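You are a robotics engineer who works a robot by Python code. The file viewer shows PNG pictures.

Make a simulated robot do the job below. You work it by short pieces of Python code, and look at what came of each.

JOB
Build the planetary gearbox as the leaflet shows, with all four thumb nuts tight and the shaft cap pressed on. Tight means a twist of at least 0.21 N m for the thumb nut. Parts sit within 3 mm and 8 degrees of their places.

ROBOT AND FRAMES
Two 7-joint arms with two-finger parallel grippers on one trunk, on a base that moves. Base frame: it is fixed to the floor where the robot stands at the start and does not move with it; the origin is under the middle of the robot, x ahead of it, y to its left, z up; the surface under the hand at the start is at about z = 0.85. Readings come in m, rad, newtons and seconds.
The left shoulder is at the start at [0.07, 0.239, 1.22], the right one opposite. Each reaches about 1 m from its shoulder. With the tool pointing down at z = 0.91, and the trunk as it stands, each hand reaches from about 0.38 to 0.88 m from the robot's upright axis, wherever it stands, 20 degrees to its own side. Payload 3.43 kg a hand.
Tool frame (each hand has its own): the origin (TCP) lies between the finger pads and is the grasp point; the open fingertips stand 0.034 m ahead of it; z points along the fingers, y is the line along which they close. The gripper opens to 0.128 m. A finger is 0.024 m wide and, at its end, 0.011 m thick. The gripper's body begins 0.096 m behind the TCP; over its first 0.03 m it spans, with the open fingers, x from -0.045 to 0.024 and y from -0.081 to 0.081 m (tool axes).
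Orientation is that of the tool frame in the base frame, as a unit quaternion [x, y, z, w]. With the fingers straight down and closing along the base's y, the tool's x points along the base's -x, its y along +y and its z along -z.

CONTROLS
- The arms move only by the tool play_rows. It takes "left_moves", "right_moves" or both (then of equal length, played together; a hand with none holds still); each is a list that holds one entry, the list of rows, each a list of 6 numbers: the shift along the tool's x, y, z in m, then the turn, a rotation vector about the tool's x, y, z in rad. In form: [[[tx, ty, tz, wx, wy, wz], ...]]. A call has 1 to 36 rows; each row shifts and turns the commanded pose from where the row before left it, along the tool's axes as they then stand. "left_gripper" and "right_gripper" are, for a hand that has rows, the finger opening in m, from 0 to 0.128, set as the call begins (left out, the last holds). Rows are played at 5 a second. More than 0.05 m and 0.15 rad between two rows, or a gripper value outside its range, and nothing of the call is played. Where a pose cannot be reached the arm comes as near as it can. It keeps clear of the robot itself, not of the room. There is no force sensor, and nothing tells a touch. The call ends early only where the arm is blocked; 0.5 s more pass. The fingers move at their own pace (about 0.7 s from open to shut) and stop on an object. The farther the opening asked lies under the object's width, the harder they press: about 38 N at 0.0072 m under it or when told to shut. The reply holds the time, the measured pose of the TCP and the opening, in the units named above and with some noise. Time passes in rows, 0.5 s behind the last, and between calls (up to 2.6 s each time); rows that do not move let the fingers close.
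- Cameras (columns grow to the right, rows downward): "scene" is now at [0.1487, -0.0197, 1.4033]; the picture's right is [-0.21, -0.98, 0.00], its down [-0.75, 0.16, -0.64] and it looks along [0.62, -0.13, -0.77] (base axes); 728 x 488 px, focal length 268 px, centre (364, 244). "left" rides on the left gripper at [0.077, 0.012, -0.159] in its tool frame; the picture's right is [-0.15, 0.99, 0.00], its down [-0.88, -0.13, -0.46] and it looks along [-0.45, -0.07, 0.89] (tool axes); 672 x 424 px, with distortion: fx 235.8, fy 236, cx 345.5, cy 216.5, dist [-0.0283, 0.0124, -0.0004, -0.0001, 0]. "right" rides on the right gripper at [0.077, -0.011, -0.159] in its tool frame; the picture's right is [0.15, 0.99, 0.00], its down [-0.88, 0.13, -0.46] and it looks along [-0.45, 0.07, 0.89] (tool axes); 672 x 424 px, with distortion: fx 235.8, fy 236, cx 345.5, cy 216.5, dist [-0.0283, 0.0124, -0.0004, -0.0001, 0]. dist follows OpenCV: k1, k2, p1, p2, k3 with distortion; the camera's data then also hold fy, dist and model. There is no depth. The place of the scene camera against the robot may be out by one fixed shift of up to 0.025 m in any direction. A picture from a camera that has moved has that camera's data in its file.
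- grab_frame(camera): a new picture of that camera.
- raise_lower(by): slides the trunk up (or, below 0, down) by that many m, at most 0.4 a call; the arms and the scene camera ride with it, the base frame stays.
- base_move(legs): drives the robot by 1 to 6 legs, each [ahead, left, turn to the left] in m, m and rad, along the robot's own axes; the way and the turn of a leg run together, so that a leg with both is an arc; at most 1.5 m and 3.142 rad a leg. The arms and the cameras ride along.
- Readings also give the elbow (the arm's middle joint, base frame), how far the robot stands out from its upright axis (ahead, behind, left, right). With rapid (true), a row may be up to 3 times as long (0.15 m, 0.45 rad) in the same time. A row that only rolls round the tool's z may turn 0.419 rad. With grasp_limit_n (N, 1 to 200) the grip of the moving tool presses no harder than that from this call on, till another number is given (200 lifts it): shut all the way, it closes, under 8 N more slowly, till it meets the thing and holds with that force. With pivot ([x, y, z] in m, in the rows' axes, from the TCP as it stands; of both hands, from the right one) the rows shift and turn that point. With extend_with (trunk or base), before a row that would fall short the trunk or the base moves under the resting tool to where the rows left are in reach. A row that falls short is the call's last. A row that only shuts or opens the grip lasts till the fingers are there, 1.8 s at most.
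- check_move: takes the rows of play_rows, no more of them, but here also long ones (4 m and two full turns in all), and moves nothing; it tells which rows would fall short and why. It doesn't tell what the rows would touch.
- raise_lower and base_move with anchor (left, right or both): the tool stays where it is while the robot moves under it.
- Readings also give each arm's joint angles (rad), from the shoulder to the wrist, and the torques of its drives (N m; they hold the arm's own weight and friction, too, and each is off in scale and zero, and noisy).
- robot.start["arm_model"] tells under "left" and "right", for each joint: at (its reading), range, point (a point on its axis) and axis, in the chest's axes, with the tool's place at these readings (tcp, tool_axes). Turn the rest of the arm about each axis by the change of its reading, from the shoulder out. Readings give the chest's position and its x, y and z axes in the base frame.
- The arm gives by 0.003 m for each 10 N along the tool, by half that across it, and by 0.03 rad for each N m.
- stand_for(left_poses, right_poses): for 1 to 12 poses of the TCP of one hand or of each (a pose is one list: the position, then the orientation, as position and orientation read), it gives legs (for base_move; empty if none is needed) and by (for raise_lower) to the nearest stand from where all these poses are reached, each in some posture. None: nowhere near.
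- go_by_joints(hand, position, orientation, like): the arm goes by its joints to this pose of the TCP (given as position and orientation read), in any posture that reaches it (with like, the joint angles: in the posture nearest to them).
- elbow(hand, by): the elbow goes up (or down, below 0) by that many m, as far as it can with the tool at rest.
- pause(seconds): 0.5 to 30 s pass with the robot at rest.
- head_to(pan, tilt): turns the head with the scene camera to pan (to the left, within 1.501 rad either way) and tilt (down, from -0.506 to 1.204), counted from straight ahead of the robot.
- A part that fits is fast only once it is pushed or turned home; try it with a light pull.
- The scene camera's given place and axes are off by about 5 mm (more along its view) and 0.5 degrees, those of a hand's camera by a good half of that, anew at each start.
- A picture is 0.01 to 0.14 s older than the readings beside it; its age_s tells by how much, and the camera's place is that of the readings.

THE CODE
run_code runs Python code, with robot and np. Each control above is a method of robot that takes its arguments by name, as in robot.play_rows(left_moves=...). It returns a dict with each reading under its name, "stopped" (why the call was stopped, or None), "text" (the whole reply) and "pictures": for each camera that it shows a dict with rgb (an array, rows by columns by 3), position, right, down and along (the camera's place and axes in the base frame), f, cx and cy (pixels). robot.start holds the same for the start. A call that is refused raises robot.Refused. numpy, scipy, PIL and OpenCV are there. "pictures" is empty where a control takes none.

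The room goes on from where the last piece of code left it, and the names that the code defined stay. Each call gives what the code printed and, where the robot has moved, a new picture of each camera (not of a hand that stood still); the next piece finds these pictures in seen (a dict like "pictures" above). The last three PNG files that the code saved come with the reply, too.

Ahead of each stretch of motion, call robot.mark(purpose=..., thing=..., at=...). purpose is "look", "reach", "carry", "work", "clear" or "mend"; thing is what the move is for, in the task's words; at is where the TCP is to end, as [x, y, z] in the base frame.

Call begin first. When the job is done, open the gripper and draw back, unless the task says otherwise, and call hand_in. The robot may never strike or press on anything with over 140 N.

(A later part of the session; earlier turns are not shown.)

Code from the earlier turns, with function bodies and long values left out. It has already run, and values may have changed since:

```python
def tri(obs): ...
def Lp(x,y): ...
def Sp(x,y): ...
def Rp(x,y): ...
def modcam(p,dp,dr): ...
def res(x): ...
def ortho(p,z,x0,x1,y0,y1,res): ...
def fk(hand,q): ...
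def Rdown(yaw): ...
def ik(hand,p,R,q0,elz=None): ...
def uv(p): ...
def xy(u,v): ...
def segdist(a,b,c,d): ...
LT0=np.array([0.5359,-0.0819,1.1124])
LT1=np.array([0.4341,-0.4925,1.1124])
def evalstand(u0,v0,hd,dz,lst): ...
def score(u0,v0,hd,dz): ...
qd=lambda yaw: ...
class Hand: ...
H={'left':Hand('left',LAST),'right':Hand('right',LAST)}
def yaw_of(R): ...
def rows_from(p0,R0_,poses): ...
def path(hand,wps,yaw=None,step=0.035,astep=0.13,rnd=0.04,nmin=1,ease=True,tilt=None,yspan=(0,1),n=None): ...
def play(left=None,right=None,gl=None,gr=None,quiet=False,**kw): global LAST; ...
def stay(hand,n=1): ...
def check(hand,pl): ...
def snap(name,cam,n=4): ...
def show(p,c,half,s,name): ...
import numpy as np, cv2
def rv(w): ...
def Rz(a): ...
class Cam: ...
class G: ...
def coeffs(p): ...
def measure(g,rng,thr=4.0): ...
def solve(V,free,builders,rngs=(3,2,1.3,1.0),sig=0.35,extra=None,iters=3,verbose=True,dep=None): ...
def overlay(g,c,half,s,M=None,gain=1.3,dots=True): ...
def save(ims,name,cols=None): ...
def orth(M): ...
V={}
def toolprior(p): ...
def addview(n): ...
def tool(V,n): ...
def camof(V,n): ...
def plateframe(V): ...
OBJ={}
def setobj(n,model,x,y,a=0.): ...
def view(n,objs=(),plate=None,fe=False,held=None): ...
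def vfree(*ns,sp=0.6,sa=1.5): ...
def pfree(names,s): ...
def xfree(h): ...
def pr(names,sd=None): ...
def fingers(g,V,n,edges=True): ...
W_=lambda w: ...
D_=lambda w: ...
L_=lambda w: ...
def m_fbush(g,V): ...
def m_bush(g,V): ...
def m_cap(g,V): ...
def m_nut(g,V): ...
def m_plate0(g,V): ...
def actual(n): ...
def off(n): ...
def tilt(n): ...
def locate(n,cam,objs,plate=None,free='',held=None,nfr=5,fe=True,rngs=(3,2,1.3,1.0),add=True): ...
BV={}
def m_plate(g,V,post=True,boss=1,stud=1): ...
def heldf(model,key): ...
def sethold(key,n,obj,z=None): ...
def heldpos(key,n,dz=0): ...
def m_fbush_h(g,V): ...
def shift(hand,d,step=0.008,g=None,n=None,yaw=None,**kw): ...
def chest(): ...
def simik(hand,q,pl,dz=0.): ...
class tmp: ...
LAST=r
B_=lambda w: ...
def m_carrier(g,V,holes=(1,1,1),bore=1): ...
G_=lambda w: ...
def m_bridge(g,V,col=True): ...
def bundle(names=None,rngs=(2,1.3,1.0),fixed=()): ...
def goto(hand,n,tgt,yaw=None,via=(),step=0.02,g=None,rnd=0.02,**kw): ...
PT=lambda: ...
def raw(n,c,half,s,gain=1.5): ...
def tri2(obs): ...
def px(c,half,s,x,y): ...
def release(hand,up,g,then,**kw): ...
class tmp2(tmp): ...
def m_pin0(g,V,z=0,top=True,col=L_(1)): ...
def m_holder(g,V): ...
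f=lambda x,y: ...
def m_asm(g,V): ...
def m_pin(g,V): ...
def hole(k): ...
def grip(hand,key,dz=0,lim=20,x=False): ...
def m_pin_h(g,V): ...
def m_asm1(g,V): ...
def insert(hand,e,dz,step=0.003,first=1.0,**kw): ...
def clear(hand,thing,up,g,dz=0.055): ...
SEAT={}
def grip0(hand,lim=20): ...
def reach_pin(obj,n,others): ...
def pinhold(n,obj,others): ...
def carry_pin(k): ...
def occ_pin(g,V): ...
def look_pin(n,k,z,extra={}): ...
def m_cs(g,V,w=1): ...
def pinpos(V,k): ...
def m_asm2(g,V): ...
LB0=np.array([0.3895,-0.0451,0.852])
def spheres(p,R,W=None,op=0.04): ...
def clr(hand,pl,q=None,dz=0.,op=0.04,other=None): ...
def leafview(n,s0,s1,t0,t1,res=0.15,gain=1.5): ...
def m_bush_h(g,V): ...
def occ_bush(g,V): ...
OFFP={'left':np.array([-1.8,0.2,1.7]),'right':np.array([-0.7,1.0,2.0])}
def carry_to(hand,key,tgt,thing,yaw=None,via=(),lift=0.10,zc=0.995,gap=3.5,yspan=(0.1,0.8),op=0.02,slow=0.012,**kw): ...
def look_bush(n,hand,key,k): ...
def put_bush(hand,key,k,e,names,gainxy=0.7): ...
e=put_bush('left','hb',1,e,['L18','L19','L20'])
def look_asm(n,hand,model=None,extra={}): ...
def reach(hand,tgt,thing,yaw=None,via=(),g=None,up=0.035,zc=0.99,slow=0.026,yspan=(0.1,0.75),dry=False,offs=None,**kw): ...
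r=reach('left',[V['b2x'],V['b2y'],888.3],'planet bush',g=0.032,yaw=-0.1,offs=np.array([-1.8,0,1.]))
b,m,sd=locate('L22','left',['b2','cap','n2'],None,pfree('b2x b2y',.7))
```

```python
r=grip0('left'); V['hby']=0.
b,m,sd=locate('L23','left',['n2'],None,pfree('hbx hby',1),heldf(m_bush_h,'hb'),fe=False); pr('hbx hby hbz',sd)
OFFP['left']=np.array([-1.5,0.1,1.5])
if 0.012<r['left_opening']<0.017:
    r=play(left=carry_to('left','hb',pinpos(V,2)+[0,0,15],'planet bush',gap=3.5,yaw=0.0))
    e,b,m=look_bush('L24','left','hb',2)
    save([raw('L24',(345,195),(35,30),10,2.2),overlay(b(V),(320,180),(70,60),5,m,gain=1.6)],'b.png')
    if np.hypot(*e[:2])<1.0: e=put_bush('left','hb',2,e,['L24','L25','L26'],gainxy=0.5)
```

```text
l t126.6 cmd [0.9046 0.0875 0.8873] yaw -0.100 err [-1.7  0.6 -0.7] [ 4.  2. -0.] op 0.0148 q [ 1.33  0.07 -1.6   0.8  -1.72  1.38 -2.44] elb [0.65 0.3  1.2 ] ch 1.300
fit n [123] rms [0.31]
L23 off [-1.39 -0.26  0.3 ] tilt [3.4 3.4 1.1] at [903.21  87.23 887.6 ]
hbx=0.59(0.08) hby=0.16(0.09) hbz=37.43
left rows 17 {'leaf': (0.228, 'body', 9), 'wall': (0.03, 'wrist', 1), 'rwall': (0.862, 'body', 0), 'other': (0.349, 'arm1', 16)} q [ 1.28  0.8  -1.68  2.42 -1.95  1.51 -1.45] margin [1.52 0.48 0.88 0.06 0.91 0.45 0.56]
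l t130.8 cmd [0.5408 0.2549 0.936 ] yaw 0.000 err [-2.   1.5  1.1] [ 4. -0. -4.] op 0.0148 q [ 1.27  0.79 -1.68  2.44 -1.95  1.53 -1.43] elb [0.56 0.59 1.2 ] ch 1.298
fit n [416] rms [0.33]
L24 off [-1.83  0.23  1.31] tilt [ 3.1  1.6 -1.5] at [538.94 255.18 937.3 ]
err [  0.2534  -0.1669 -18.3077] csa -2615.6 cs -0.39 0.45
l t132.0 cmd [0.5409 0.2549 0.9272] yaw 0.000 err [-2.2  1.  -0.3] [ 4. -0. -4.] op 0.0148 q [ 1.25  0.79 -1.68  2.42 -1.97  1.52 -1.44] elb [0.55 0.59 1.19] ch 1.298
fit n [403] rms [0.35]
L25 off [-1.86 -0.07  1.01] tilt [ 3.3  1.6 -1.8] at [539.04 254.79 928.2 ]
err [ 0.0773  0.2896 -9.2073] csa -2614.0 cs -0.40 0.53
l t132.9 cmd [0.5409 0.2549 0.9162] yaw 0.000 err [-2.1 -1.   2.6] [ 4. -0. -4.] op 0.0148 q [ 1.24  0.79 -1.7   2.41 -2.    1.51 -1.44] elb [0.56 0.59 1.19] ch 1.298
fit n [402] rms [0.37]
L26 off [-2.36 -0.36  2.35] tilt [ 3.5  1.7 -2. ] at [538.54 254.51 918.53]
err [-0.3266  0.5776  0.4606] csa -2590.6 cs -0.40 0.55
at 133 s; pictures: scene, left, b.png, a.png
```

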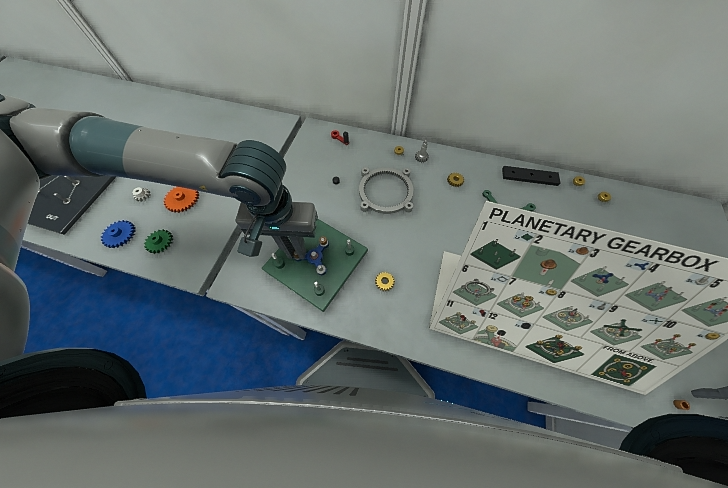

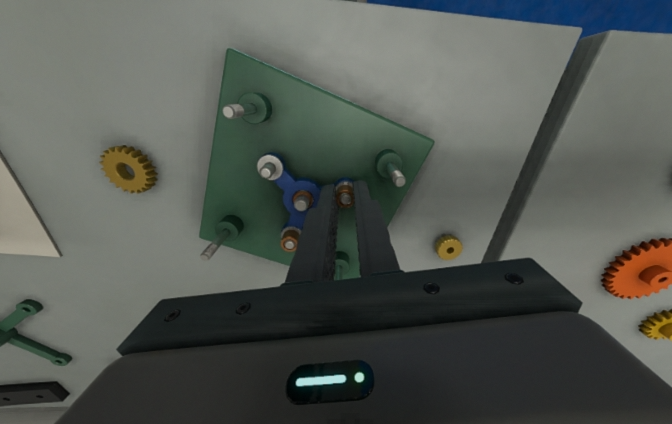

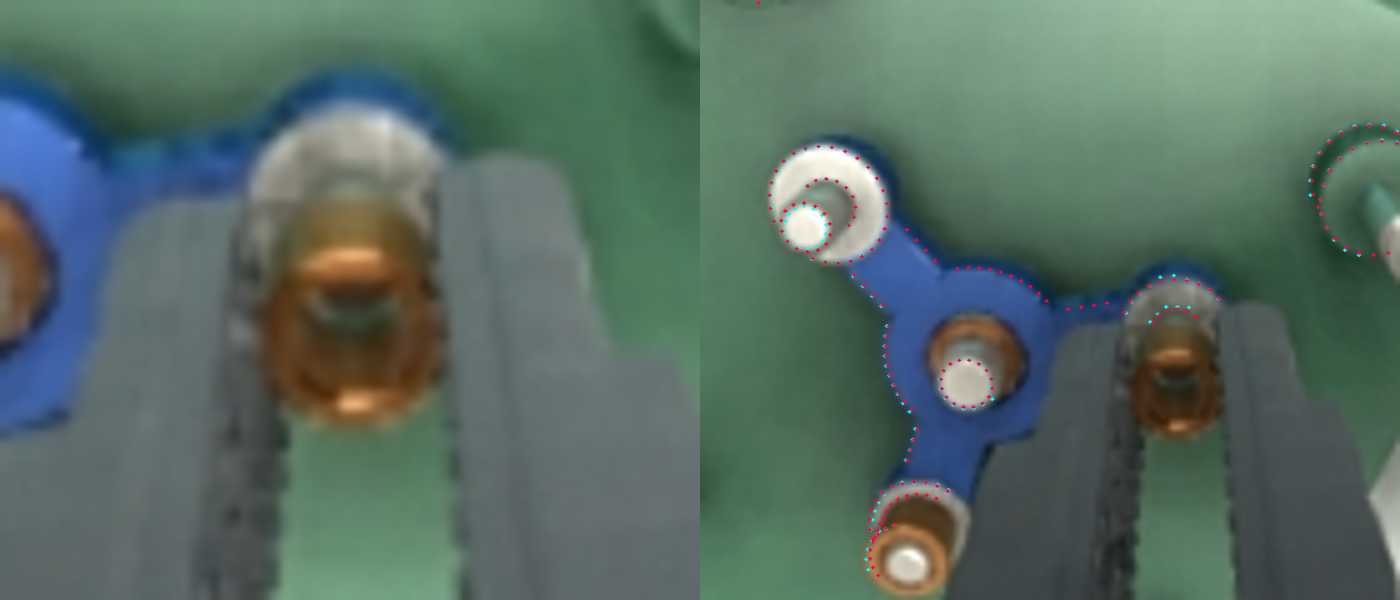

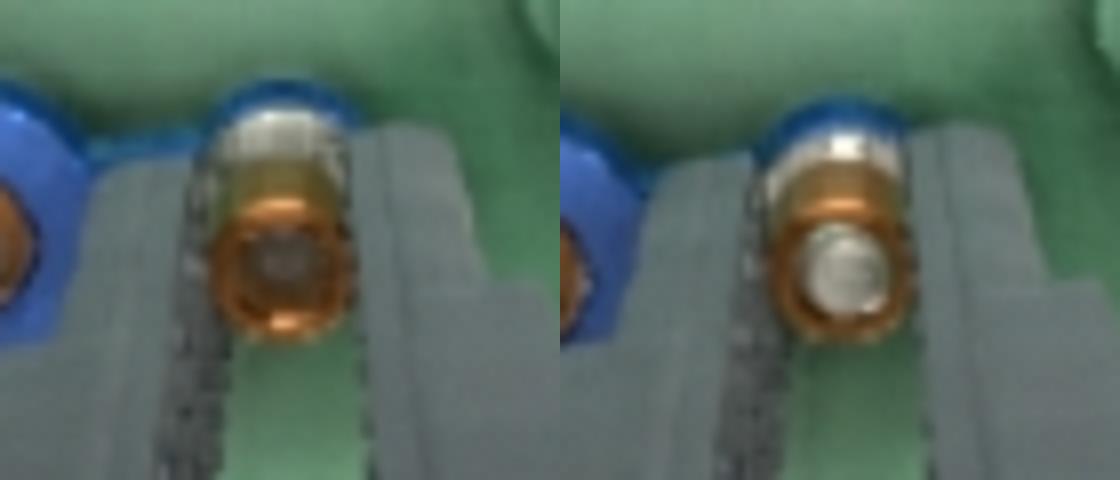

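```python
r=clear('left','planet bush',2.0,0.03); SEAT[2]='bush'
b,m=look_asm('L27','left')
X=camof(V,'R30').onz(px((345,185),(35,30),10,370,268),862); setobj('b3',m_bush,X[0],X[1])
b=view('R30',['b3'],None,True); solve(V,pfree('b3x b3y',3),[b]); pr('b3x b3y'); print(off('R30')*1e3)
cur=H['left'].p.copy(); pll=path('left',[cur+[0.01,0.03,0.02],[0.62,0.50,0.99]],step=0.04)
plr=path('right',[np.array([V['b3x'],V['b3y'],888.])*1e-3-off('R30')],n=len(pll)); clr('right',plr,other=pll,op=0.032)
robot.mark(purpose='reach',thing='planet bush',at=[V['b3x']*1e-3,V['b3y']*1e-3,0.888])
r=play(left=pll,right=plr)
b,m,sd=locate('R31','right',['b3'],None,'',fe=True); sethold('hb','R31','b3')
b2_,m2=look_asm('L28','left')
save([overlay(b(V),(345,195),(35,30),10,m,gain=1.7),overlay(b2_(V),camof(V,'L28').proj([539,216,880])[0],(70,60),5,m2,gain=1.5)],'a.png')
```

```text
l t134.7 cmd [0.5409 0.2549 0.9712] yaw 0.000 err [-1.7  0.5 -0.4] [ 4. -0. -4.] op 0.0299 q [ 1.33  0.8  -1.62  2.47 -1.85  1.57 -1.41] elb [0.56 0.59 1.22] ch 1.298
fit n [471] rms [0.3]
L27 off [-2.14 -0.16 -0.35] tilt [ 1.9 -0.3 -2.1] at [538.75 254.7  970.83]
csa=-2606.87(1.99) csx=538.65(0.08) csy=215.54(0.08)
fit n [140] rms [0.34]
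b3x=272.80 b3y=-511.01
[-1.0468 -1.213   0.6108]
right rows 9 {'leaf': (0.015, 'body', 8), 'wall': (0.474, 'body', 0), 'rwall': (0.101, 'arm3', 2), 'other': (0.349, 'arm1', 8)} q [ 1.87  2.28 -2.22  2.23 -1.99  1.38 -1.79] margin [1.09 0.28 0.35 0.24 0.87 0.56 1.21]
l t137.8 cmd [0.62 0.5  0.99] yaw 0.000 err [-0.8  0.7 -0.5] [ 4. -0. -4.] op 0.0299 q [ 1.4   1.35 -1.59  2.15 -1.7   1.44 -2.28] elb [0.38 0.73 1.28] ch 1.296
r t137.8 cmd [ 0.2739 -0.5098  0.8874] yaw -1.350 err [-0.5 -1.   1. ] [-3. -0.  0.] op 0.0318 q [ 1.86  2.29 -2.21  2.24 -1.99  1.37 -1.79] elb [-0.06 -0.48  1.21] ch 1.296
fit n [135] rms [0.35]
R31 off [-1.   -0.57  0.29] tilt [-1.8  0.1  0.6] at [ 272.85 -510.37  887.68]
hb [-0.5474 -0.1709 37.8081]
fit n [451] rms [0.39]
L28 off [-2.11 -0.57  0.8 ] tilt [ 5.3  0.9 -1.4] at [617.89 499.43 990.8 ]
csa=-2607.58(1.77) csx=538.74(0.07) csy=216.02(0.09)
at 138 s; pictures: scene, right, left, a.png
```

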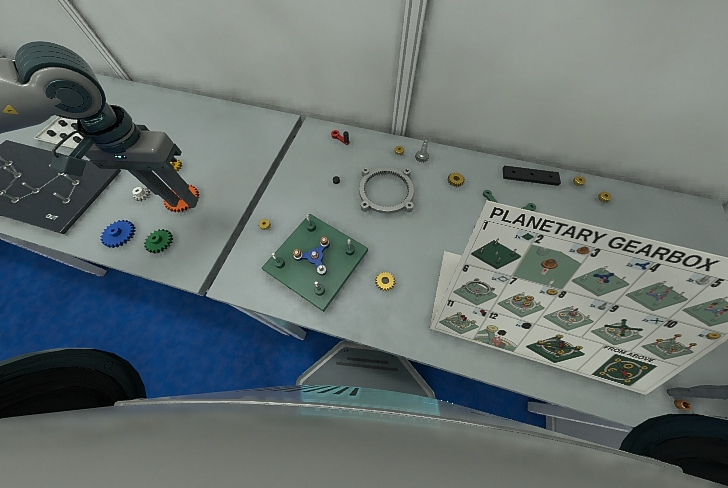

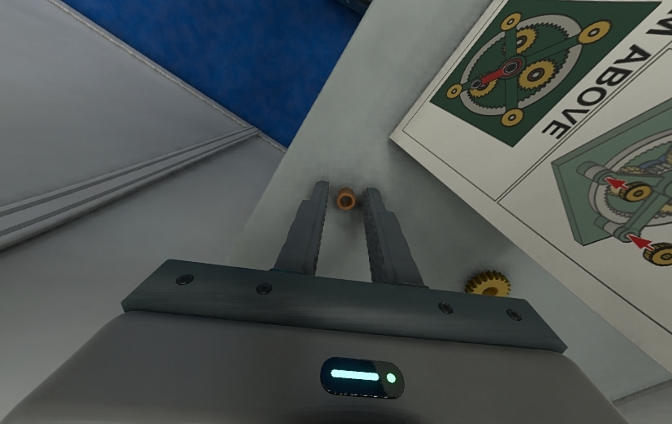

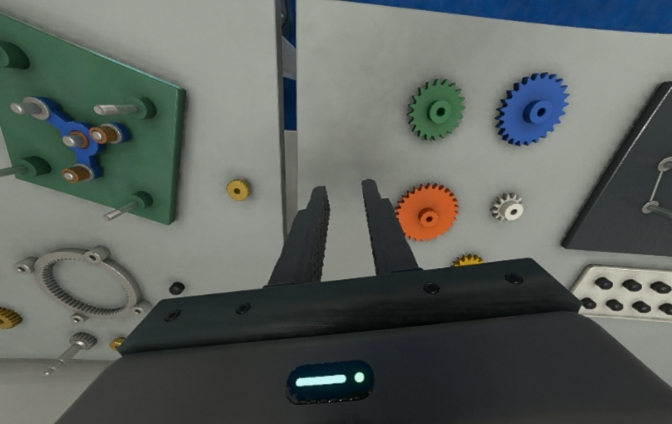

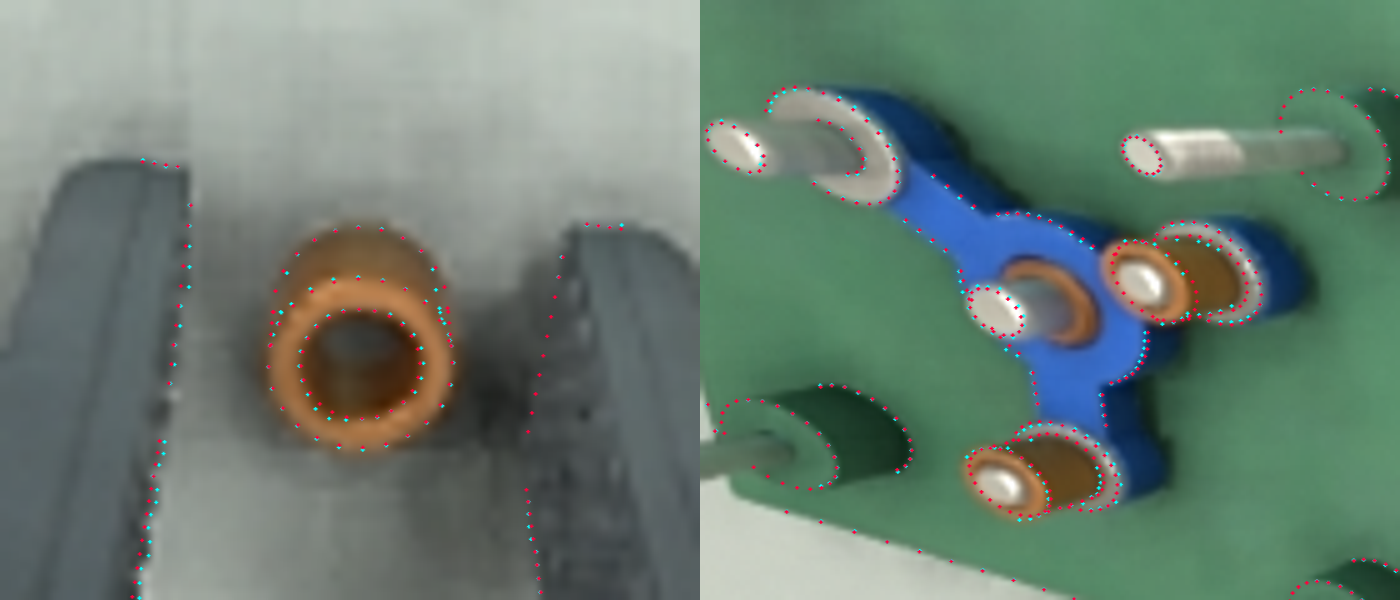

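```python
r=grip0('right'); V['hby']=0.
snap('R32','right',4); addview('R32'); b=view('R32',[],None,False,heldf(m_bush_h,'hb')); sd,M=solve(V,pfree('hbx hby',1),[b]); pr('hbx hby hbz',sd)
save(leafview('R31',0.68,1.0,0.72,0.97,0.1),'b.png')
t=(pinpos(V,0)+[0,0,19]-Rdown(-0.2)@[V['hbx'],V['hby'],V['hbz']]-OFFP['right'])*1e-3
cur=H['right'].p.copy()
pl=path('right',[cur+[-0.003,-0.008,0.125],[0.35,-0.635,1.03],[0.58,-0.60,1.03],[0.69,-0.3,1.03],[0.66,0.02,1.02],[t[0],t[1],1.0],t+[0,0,0.012]],yaw=-0.2,n=34,rnd=0.075,yspan=(0.06,0.36))
with tmp2('right',pl[-1]): pl+=path('right',[t],n=2,ease=False)
print(max(np.linalg.norm(np.diff([s[0] for s in pl],axis=0),axis=1)),np.abs(np.diff([s[2] for s in pl])).max())
clr('right',pl,op=0.015); clr('right',pl[3:],op=0.015)
```

```text
r t139.0 cmd [ 0.2739 -0.5098  0.8874] yaw -1.350 err [-0.6 -0.7  0.9] [-2.  4.  0.] op 0.0148 q [ 1.86  2.29 -2.21  2.24 -1.99  1.37 -1.79] elb [-0.05 -0.48  1.2 ] ch 1.296
fit n [58] rms [0.28]
hbx=-1.29(0.08) hby=-0.01(0.10) hbz=37.81
0.049823883467910196 0.1406795880590278
right rows 36 {'leaf': (0.018, 'body', 0), 'wall': (0.153, 'wrist', 17), 'rwall': (0.044, 'body', 8), 'other': (0.16, 'body', 34)} q [ 1.51 -0.08 -1.88  2.   -1.76  1.32 -0.88] margin [1.12 0.27 0.42 0.22 0.92 0.4  0.21]
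right rows 33 {'leaf': (0.045, 'fing', 0), 'wall': (0.153, 'wrist', 14), 'rwall': (0.044, 'arm3', 5), 'other': (0.16, 'body', 31)} q [ 1.51 -0.08 -1.88  2.   -1.76  1.33 -0.88] margin [1.19 0.28 0.68 0.22 1.09 0.41 0.21]
at 139 s; pictures: scene, right, b.png
```

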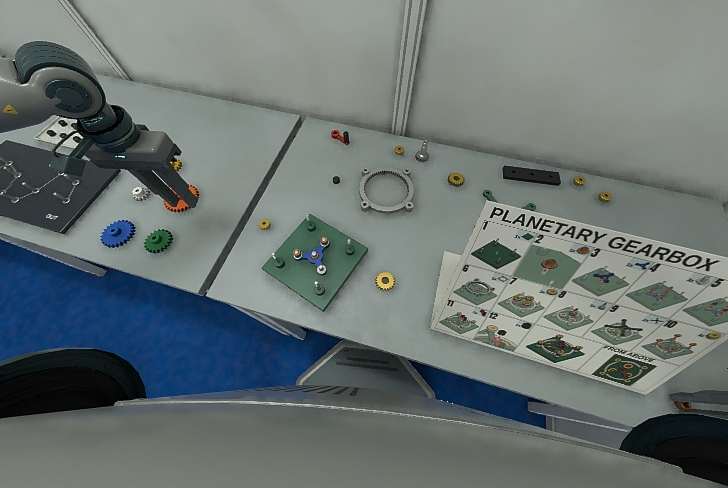

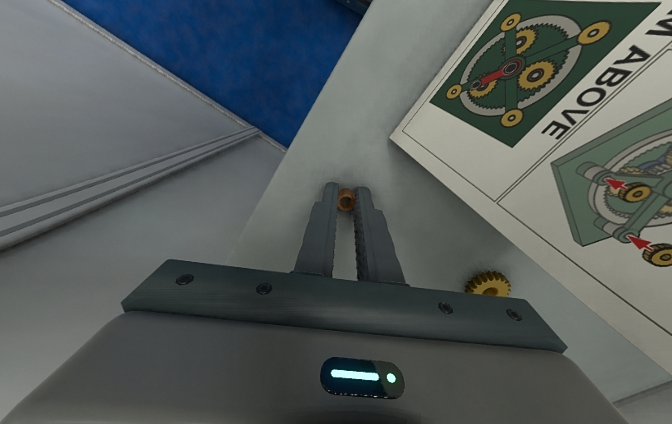

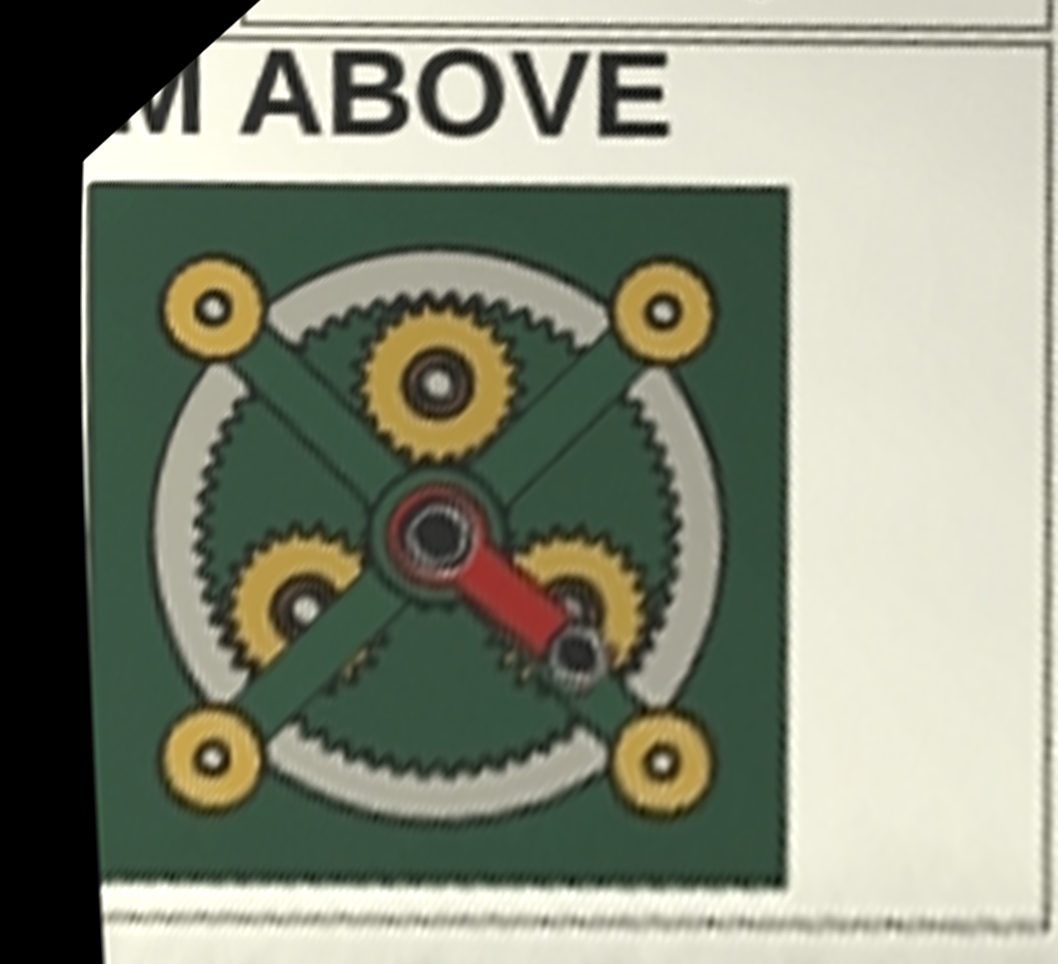

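```python
V['hbx']=-1.05
robot.mark(purpose='carry',thing='planet bush',at=list(t))
r=play(right=pl)
e,b,m=look_bush('R33','right','hb',0)
def side(n,nr,model,key,asm=None,free={},rngs=(2,1.5,1.2,1),other='left',hand='right'):
    """the other camera looks at the part held by hand (whose pose comes from view nr)"""
    snap(n,other,5); addview(n)
    def bb(V):
        g=G(camof(V,n)); g.frame(*plateframe(V),'P:'); (asm or m_asm2)(g,V)
        heldf(model,key)(g,V,nr); fingers(g,V,nr,False); o,R=tool(V,nr); g.frame(o,R); g.box(-45,24,-81,81,-170,-96); fingers(g,V,n,False); return g
    sd,M=solve(V,{**vfree(n,sp=.8,sa=1.8),**free},[bb],rngs=rngs); BV[n]=bb; return bb,M[0],sd
bb,mm,sd=side('L29','R33',m_bush,'hb')
save([raw('R33',(345,195),(35,30),10,2.2),overlay(bb(V),camof(V,'L29').proj(heldpos('hb','R33'))[0]+[25,0],(50,43),7,mm,gain=1.6)],'a.png')
```

```text
r t147.4 cmd [0.5046 0.1954 0.9364] yaw -0.200 err [-0.9  0.4  1.9] [-2.  0. -0.] op 0.0148 q [ 1.5  -0.09 -1.87  2.01 -1.77  1.34 -0.86] elb [ 0.63 -0.11  1.26] ch 1.300
fit n [351] rms [0.31]
R33 off [0.26 0.93 1.57] tilt [-3.5  0.7 -0.4] at [504.86 196.36 937.94]
err [ -0.6515  -0.2947 -18.5689] csa -2607.7 cs -0.24 -0.28
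fit n [357] rms [0.42]
at 147 s; pictures: scene, right, a.png
```

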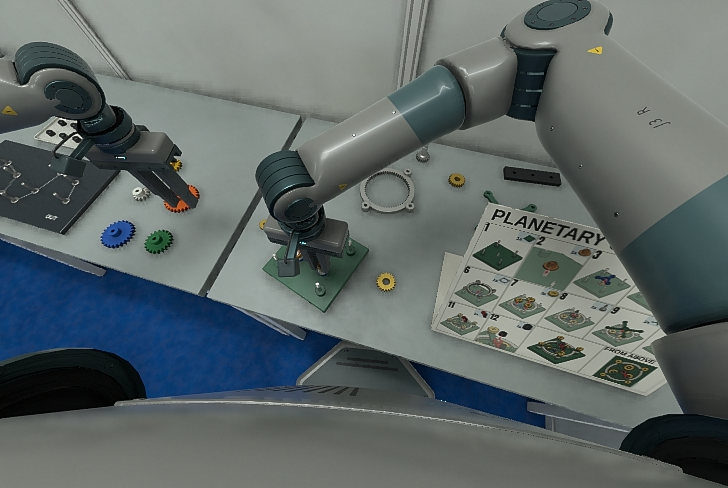

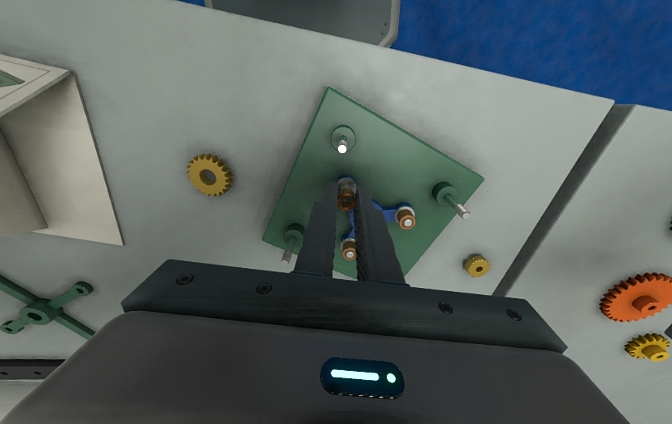

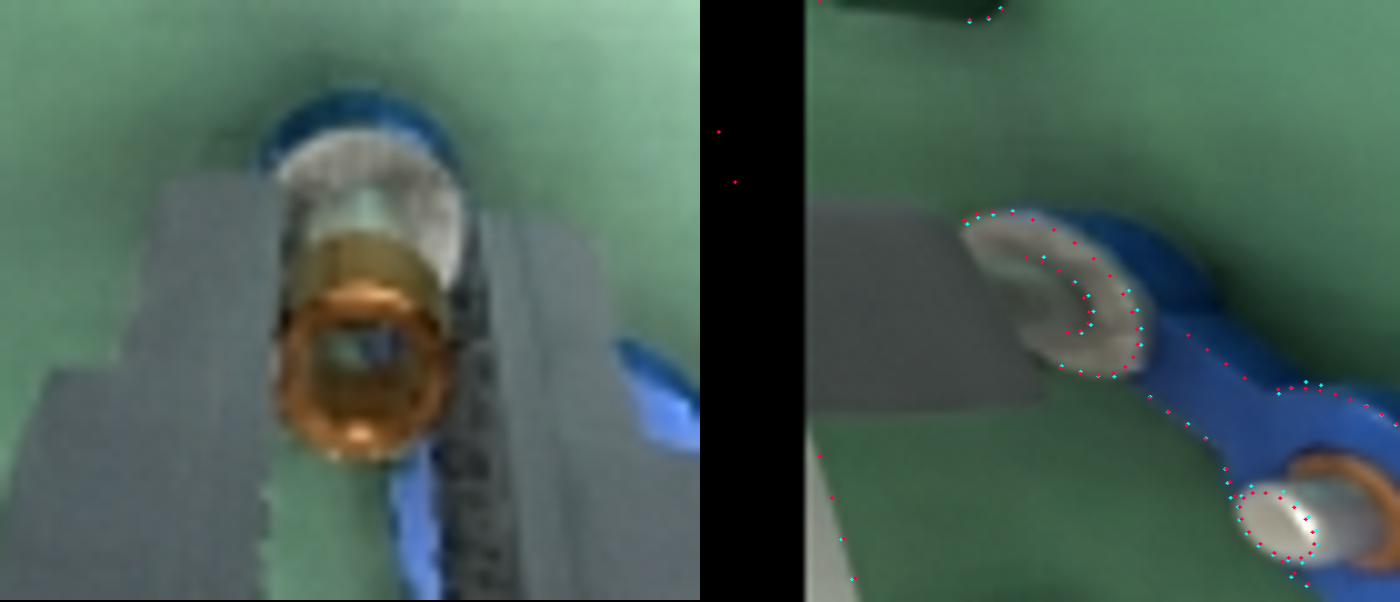

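```python
e=put_bush('right','hb',0,e,['R33','R34','R35'],gainxy=0.6)
```

```text
r t148.6 cmd [0.5042 0.1953 0.9273] yaw -0.200 err [0.2 0.7 2.5] [-2.  0. -0.] op 0.0148 q [ 1.49 -0.09 -1.88  2.01 -1.78  1.33 -0.86] elb [ 0.63 -0.11  1.25] ch 1.300
fit n [338] rms [0.33]
R34 off [0.04 0.4  2.67] tilt [-2.7 -0.4 -0.6] at [504.25 195.66 929.97]
err [  0.176    0.0213 -10.6029] csa -2602.5 cs -0.09 -0.46
r t149.8 cmd [0.5042 0.1953 0.9149] yaw -0.200 err [-0.   0.5  3.6] [0. 0. 2.] op 0.0149 q [ 1.47 -0.09 -1.9   2.   -1.81  1.32 -0.86] elb [ 0.63 -0.1   1.25] ch 1.300
fit n [326] rms [0.34]
R35 off [-0.54 -0.14  4.36] tilt [-1.7  0.3  0.1] at [503.68 195.12 919.26]
err [1.2113 0.016  0.1143] csa -2589.6 cs 0.09 -0.54
at 150 s; pictures: scene, right, a.png
```

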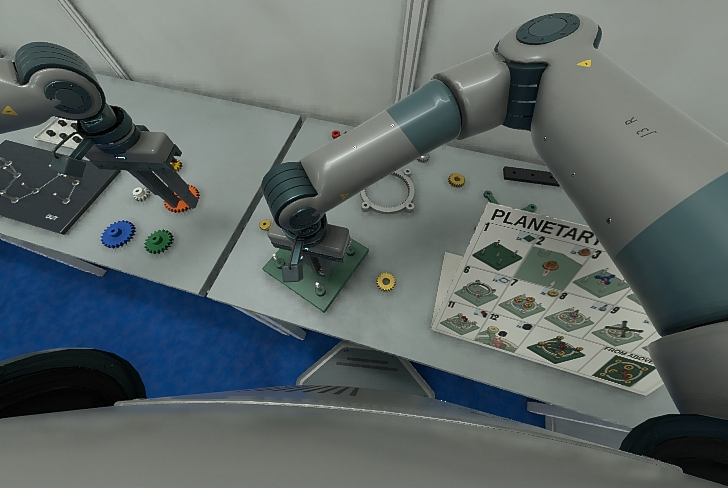

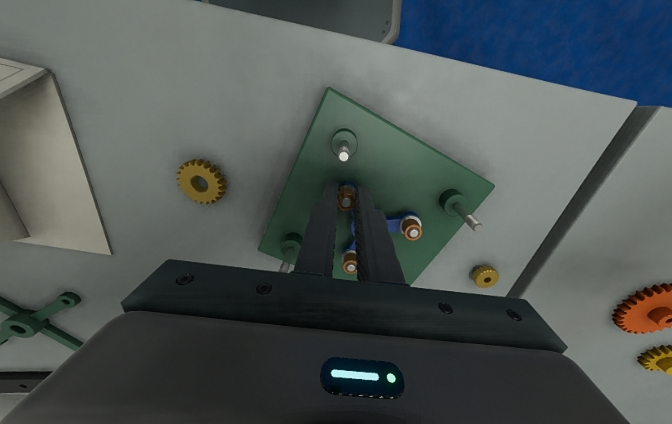

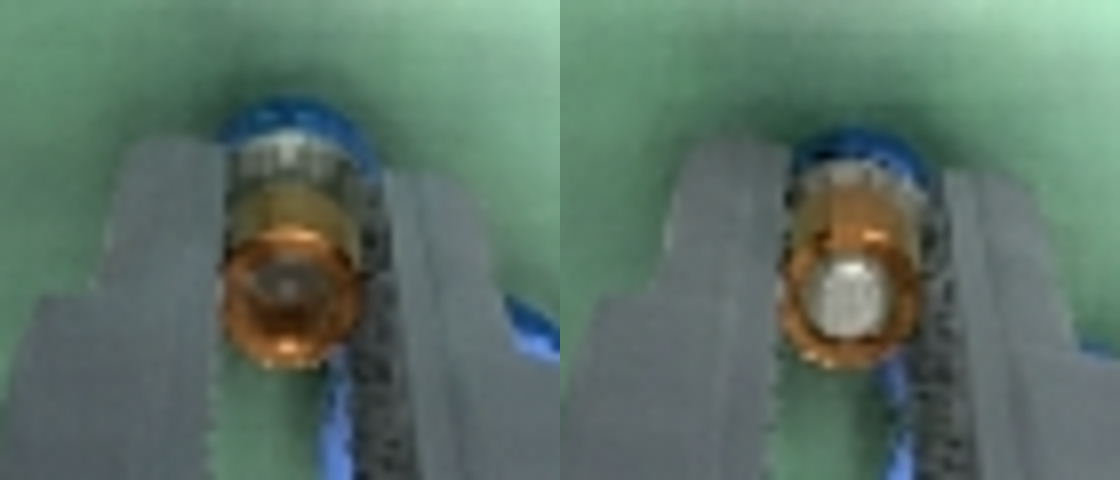

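```python
r=clear('right','planet bush',2.0,0.03); SEAT[0]='bush'
b,m=look_asm('R36','right')
V.update(rR=73.5,rT=10.,rb=11.,rH=19.,rh=4.7)
def m_ring(g,V,col=None,holes=1,inner=57.):
    o0,R0_,tg,on=g.o,g.R,g.tag,g.on; O=V['Sd']*np.sqrt(2); w=col or .7
    g.cyl(0,0,V['rR'],0,V['rT'],hole=inner+3,top=0,bot=0,sil=0)
    for k in range(4):
        g.frame(o0,R0_@Rz(k*np.pi/2+np.pi/4),tg,on)
        g.cyl(O,0,V['rb'],0,V['rH'],hole=V['rh'],top=w,bot=0,sil=0,hw=D_(1) if holes else 0,n=20,nm='p%d'%k)
        g.circ(0,0,V['rT'],V['rR'],24,w,a0=.17,a1=np.pi/2-.17,nm='rim')
    g.frame(o0,R0_,tg,on)
hs=np.array([tri2([('L3',(107.5,53)),('L5',(46.5,121))])[0],tri2([('L3',(177,184)),('L5',(132,240)),('L22',(345.5,66))])[0],tri2([('L3',(79.5,202.5)),('L5',(31,256)),('L22',(187.5,119))])[0]]); print(hs)
C=(hs[0]+hs[2])/2; print(C,np.linalg.norm(hs-C,axis=1),np.degrees(np.arctan2(*(hs[1]-C)[1::-1])))
setobj('rg',m_ring,C[0],C[1],np.arctan2(*(hs[1]-C)[1::-1])-np.pi/4); V['rH']=hs[:,2].mean()-V['tz']
rv_=['L3','L4','L5','L14','L16','L22','L28','R2']
f2={**pfree('rgx rgy',3),'rga':(V['rga'],30),**pfree('rR rT rb rH rh',1.5)}
bs=[view(n,['rg']) for n in rv_]
sd,M=solve(V,f2,bs,rngs=(3,3,2,1.3,1)); pr(list(f2),sd)
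save([overlay(bs[0](V),(100,125),(100,95),3.5,M[0]),overlay(bs[3](V),(160,95),(125,95),3.5,M[3])],'a.png')
save([overlay(b(V),(360,195),(58,55),5,m,gain=1.6)],'b.png')
```

```text
r t151.8 cmd [0.5042 0.1953 0.9699] yaw -0.200 err [0.1 0.6 3. ] [-2.  0.  2.] op 0.03 q [ 1.56 -0.08 -1.81  2.05 -1.7   1.37 -0.85] elb [ 0.63 -0.11  1.28] ch 1.298
fit n [425] rms [0.34]
R36 off [-0.4  -0.48  2.2 ] tilt [-1.3 -0.2 -0.8] at [503.82 194.78 972.1 ]
csa=-2569.90(1.76) csx=539.28(0.10) csy=216.37(0.08)
[[695.1168 107.2143 865.3885]
 [811.7135 110.0429 865.3216]
 [814.634   -6.1902 865.9634]]
[754.8754  50.5121 865.676 ] [82.3791 82.3081 82.3791] 46.32556788396592
fit n [194, 146, 172, 192, 124, 114, 228, 239] rms [0.35, 0.37, 0.39, 0.44, 0.39, 0.57, 0.51, 0.27]
rgx=755.07(0.02) rgy=50.66(0.04) rga=27.34(0.27) rR=73.94(0.03) rT=10.15(0.05) rb=10.68(0.03) rH=15.82(0.04) rh=4.37(0.02)
at 152 s; pictures: scene, right, a.png, b.png
```

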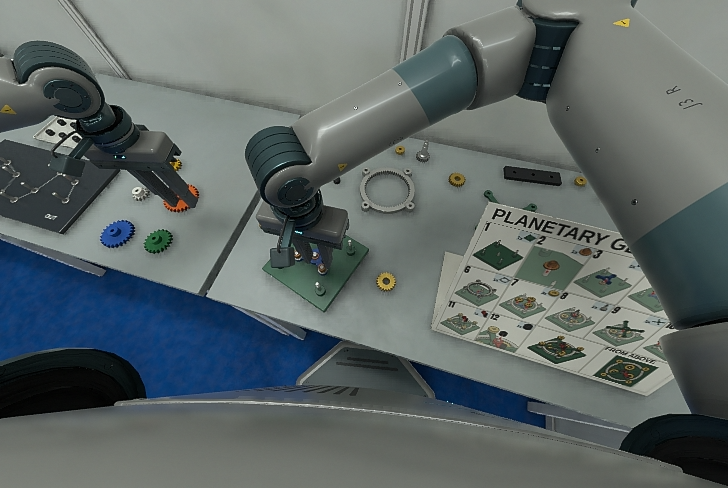

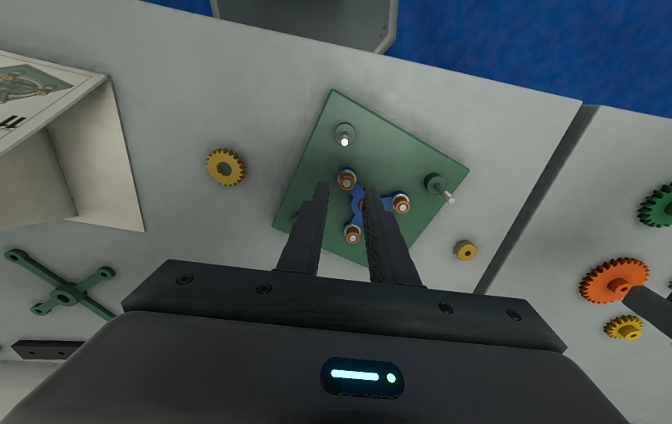

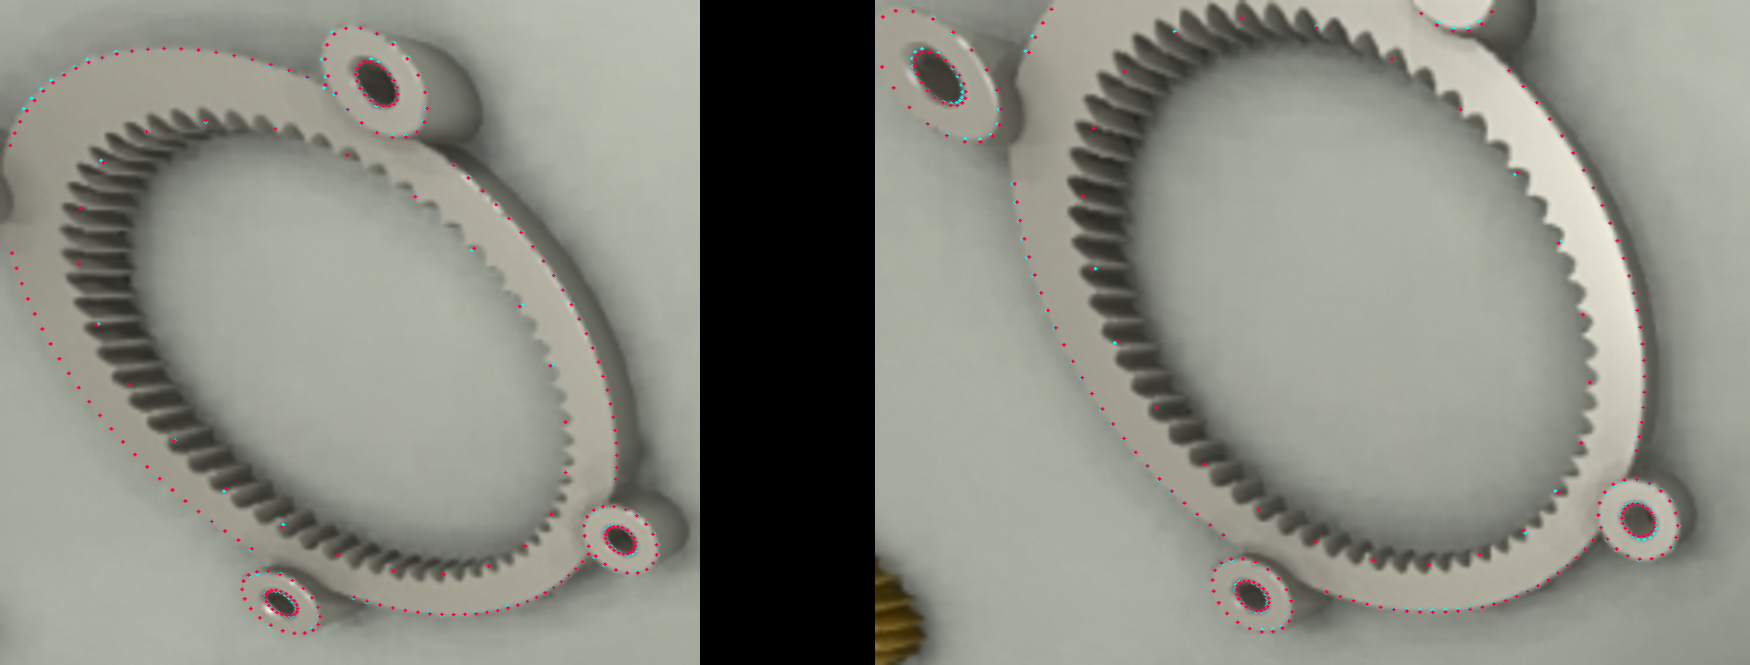

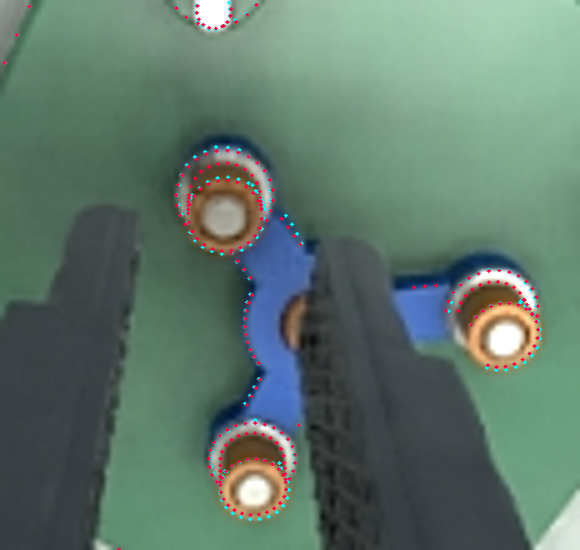

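```python
def m_ring(g,V,col=None,holes=1,inner=57.):
    o0,R0_,tg,on=g.o,g.R,g.tag,g.on; O=V['Sd']*np.sqrt(2); w=col or .7
    g.cyl(0,0,V['rR'],0,V['rT'],hole=inner+3,top=0,bot=0,sil=0,hw=0)
    for k in range(4):
        g.frame(o0,R0_@Rz(k*np.pi/2+np.pi/4),tg,on)
        g.cyl(O,0,V['rb'],0,V['rH'],hole=V['rh'],top=w,bot=0,sil=0,hw=D_(1) if holes else 0,n=20,nm='p%d'%k)
        g.circ(0,0,V['rT'],V['rR'],24,w,a0=.17,a1=np.pi/2-.17,nm='rim')
    g.frame(o0,R0_,tg,on)
OBJ['rg']=m_ring
a=V['rga']*1e-3; gp=np.array([V['rgx'],V['rgy']])-65.4*np.array([np.cos(a),np.sin(a)])
pl=reach('right',[*gp,886.0],'ring gear',yaw=a-np.pi/2,g=0.038,dry=True,offs=np.array([-0.8,0.3,1.5]),yspan=(0.05,0.85))
with tmp2('right',pl[-1]):
    t=np.r_[np.array([V['Px'],V['Py']])+65.4*np.array([np.cos(V['Pa']*1e-3+np.pi/2),np.sin(V['Pa']*1e-3+np.pi/2)]),916]*1e-3
    q=simik('right',LAST['right_joint angles'],pl)[-1][0]
    clr('right',path('right',[pl[-1][0]+[0,0,0.1],[t[0],t[1],0.99],t],yaw=V['Pa']*1e-3-np.pi),q=q)
robot.mark(purpose='reach',thing='ring gear',at=list(pl[-1][0]))
r=play(right=pl,gr=0.038)
b,m,sd=locate('R37','right',['rg','cap','n2'],None,'',fe=True); sethold('hr','R37','rg'); pr('hra')
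save([overlay(b(V),(420,190),(150,110),4,m)],'a.png')
```

```text
right rows 20 {'leaf': (0.075, 'arm2', 19), 'wall': (0.203, 'body', 13), 'rwall': (0.467, 'arm2', 12), 'other': (0.158, 'cam', 2)} q [ 1.42  0.29 -1.86  1.73 -1.77  1.27 -0.16] margin [1.37 0.33 0.7  0.46 1.09 0.62 2.14]
right rows 17 {'leaf': (0.064, 'arm2', 16), 'wall': (0.203, 'body', 0), 'rwall': (0.467, 'arm2', 3), 'other': (0.086, 'cam', 15)} q [ 1.4  -0.2  -1.86  1.9  -1.81  1.39  1.06] margin [1.41 0.2  0.71 0.54 1.05 0.56 1.94]
r t156.4 cmd [0.6905 0.0486 0.8845] yaw -1.543 err [-0.2 -1.   1.4] [0. 0. 1.] op 0.0377 q [ 1.42  0.29 -1.86  1.74 -1.78  1.27 -0.15] elb [ 0.62 -0.27  1.23] ch 1.301
fit n [371] rms [0.37]
R37 off [-0.37  0.39  2.01] tilt [-0.2 -0.7 -1.7] at [690.13  48.96 886.51]
hr [ 0.0387 64.9429 36.6883]
hra=1572.46
at 156 s; pictures: scene, right, a.png
```

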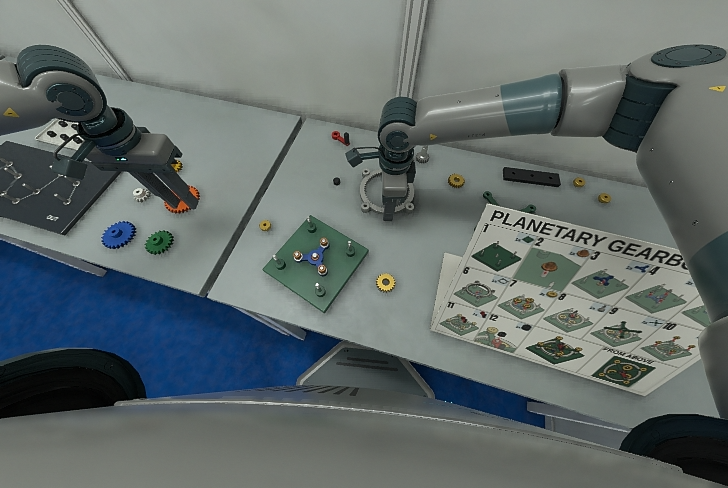

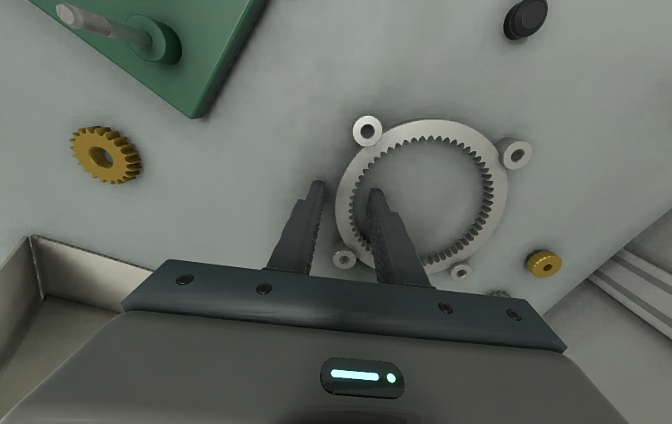

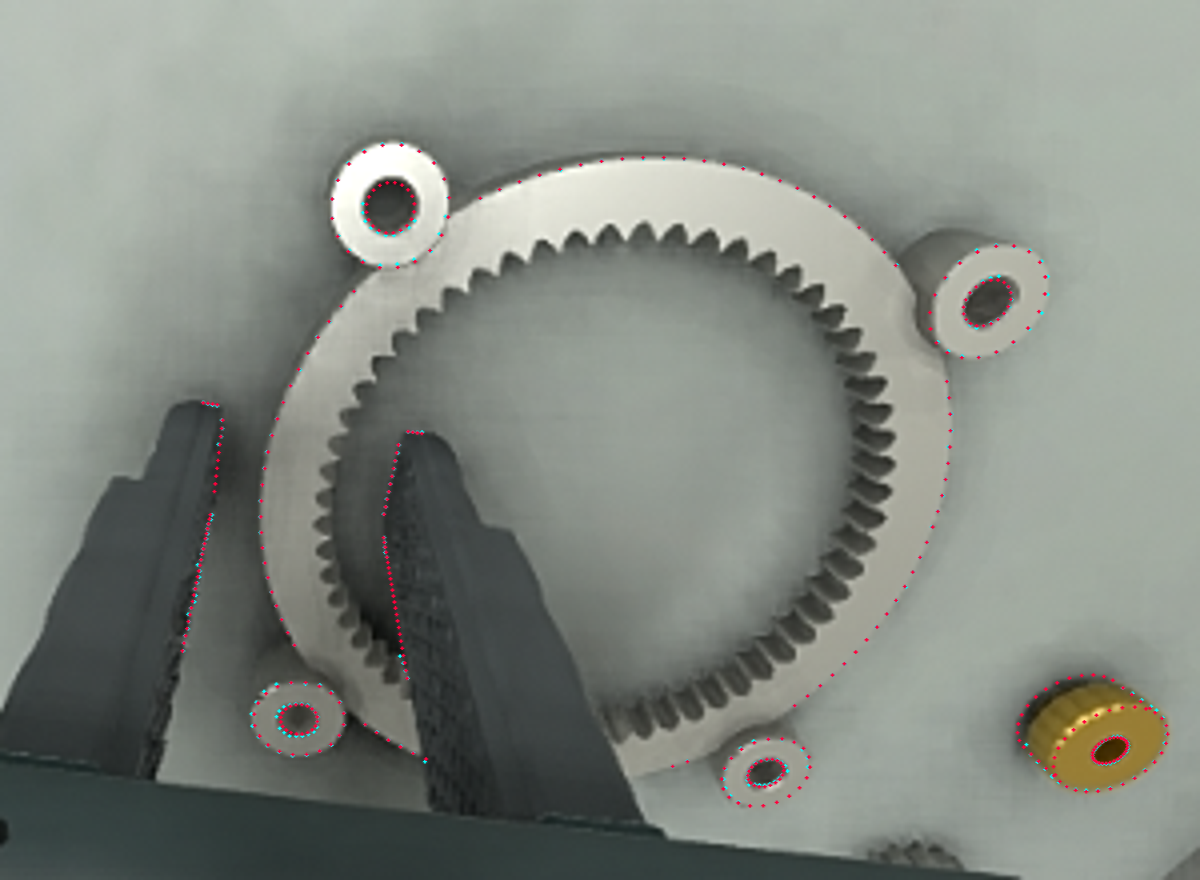

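```python
r=grip0('right',200); t0=r['right_joint torques']
robot.mark(purpose='carry',thing='ring gear',at=[0.483,0.249,0.917])
r=shift('right',[0,0,35],step=0.015); print(t0,r['right_joint torques'])
hr=heldf(m_ring,'hr')
def ringfree(s=1): return {**pfree('hrx hry hrz',1.5*s),'hra':(V['hra'],20*s),'hrp':(V['hrp'],60*s),'hrq':(V['hrq'],20*s)}
snap('R38','right',5); addview('R38'); b=view('R38',['cap','n2'],None,False,hr)
sd,M=solve(V,{**ringfree(),**vfree('R38')},[b],rngs=(6,5,4,3,2,1.3,1)); pr('hrx hry hrz hra hrp hrq',sd)
save([overlay(b(V),(420,190),(150,110),4,M[0])],'a.png')
```

```text
r t157.0 cmd [0.6905 0.0486 0.8845] yaw -1.543 err [-0.5 -0.7  1.2] [0. 0. 4.] op 0.0161 q [ 1.42  0.29 -1.86  1.74 -1.78  1.27 -0.15] elb [ 0.62 -0.27  1.23] ch 1.301
r t158.3 cmd [0.6905 0.0486 0.9195] yaw -1.543 err [0.1 0.  2.3] [ 1.  4. -2.] op 0.0161 q [ 1.47  0.3  -1.83  1.78 -1.73  1.31 -0.14] elb [ 0.61 -0.27  1.25] ch 1.303
[27.12, 2.57, 11.92, 1.19, 0.04, 0.45, -0.11] [30.01, 0.98, 15.71, 0.89, -0.24, 0.2, -0.4]
fit n [309] rms [0.38]
hrx=-2.88(0.05) hry=65.83(0.07) hrz=37.57(0.12) hra=1517.75(0.78) hrp=-25.65(1.69) hrq=-3.13(1.49)
at 158 s; pictures: scene, right, a.png
```

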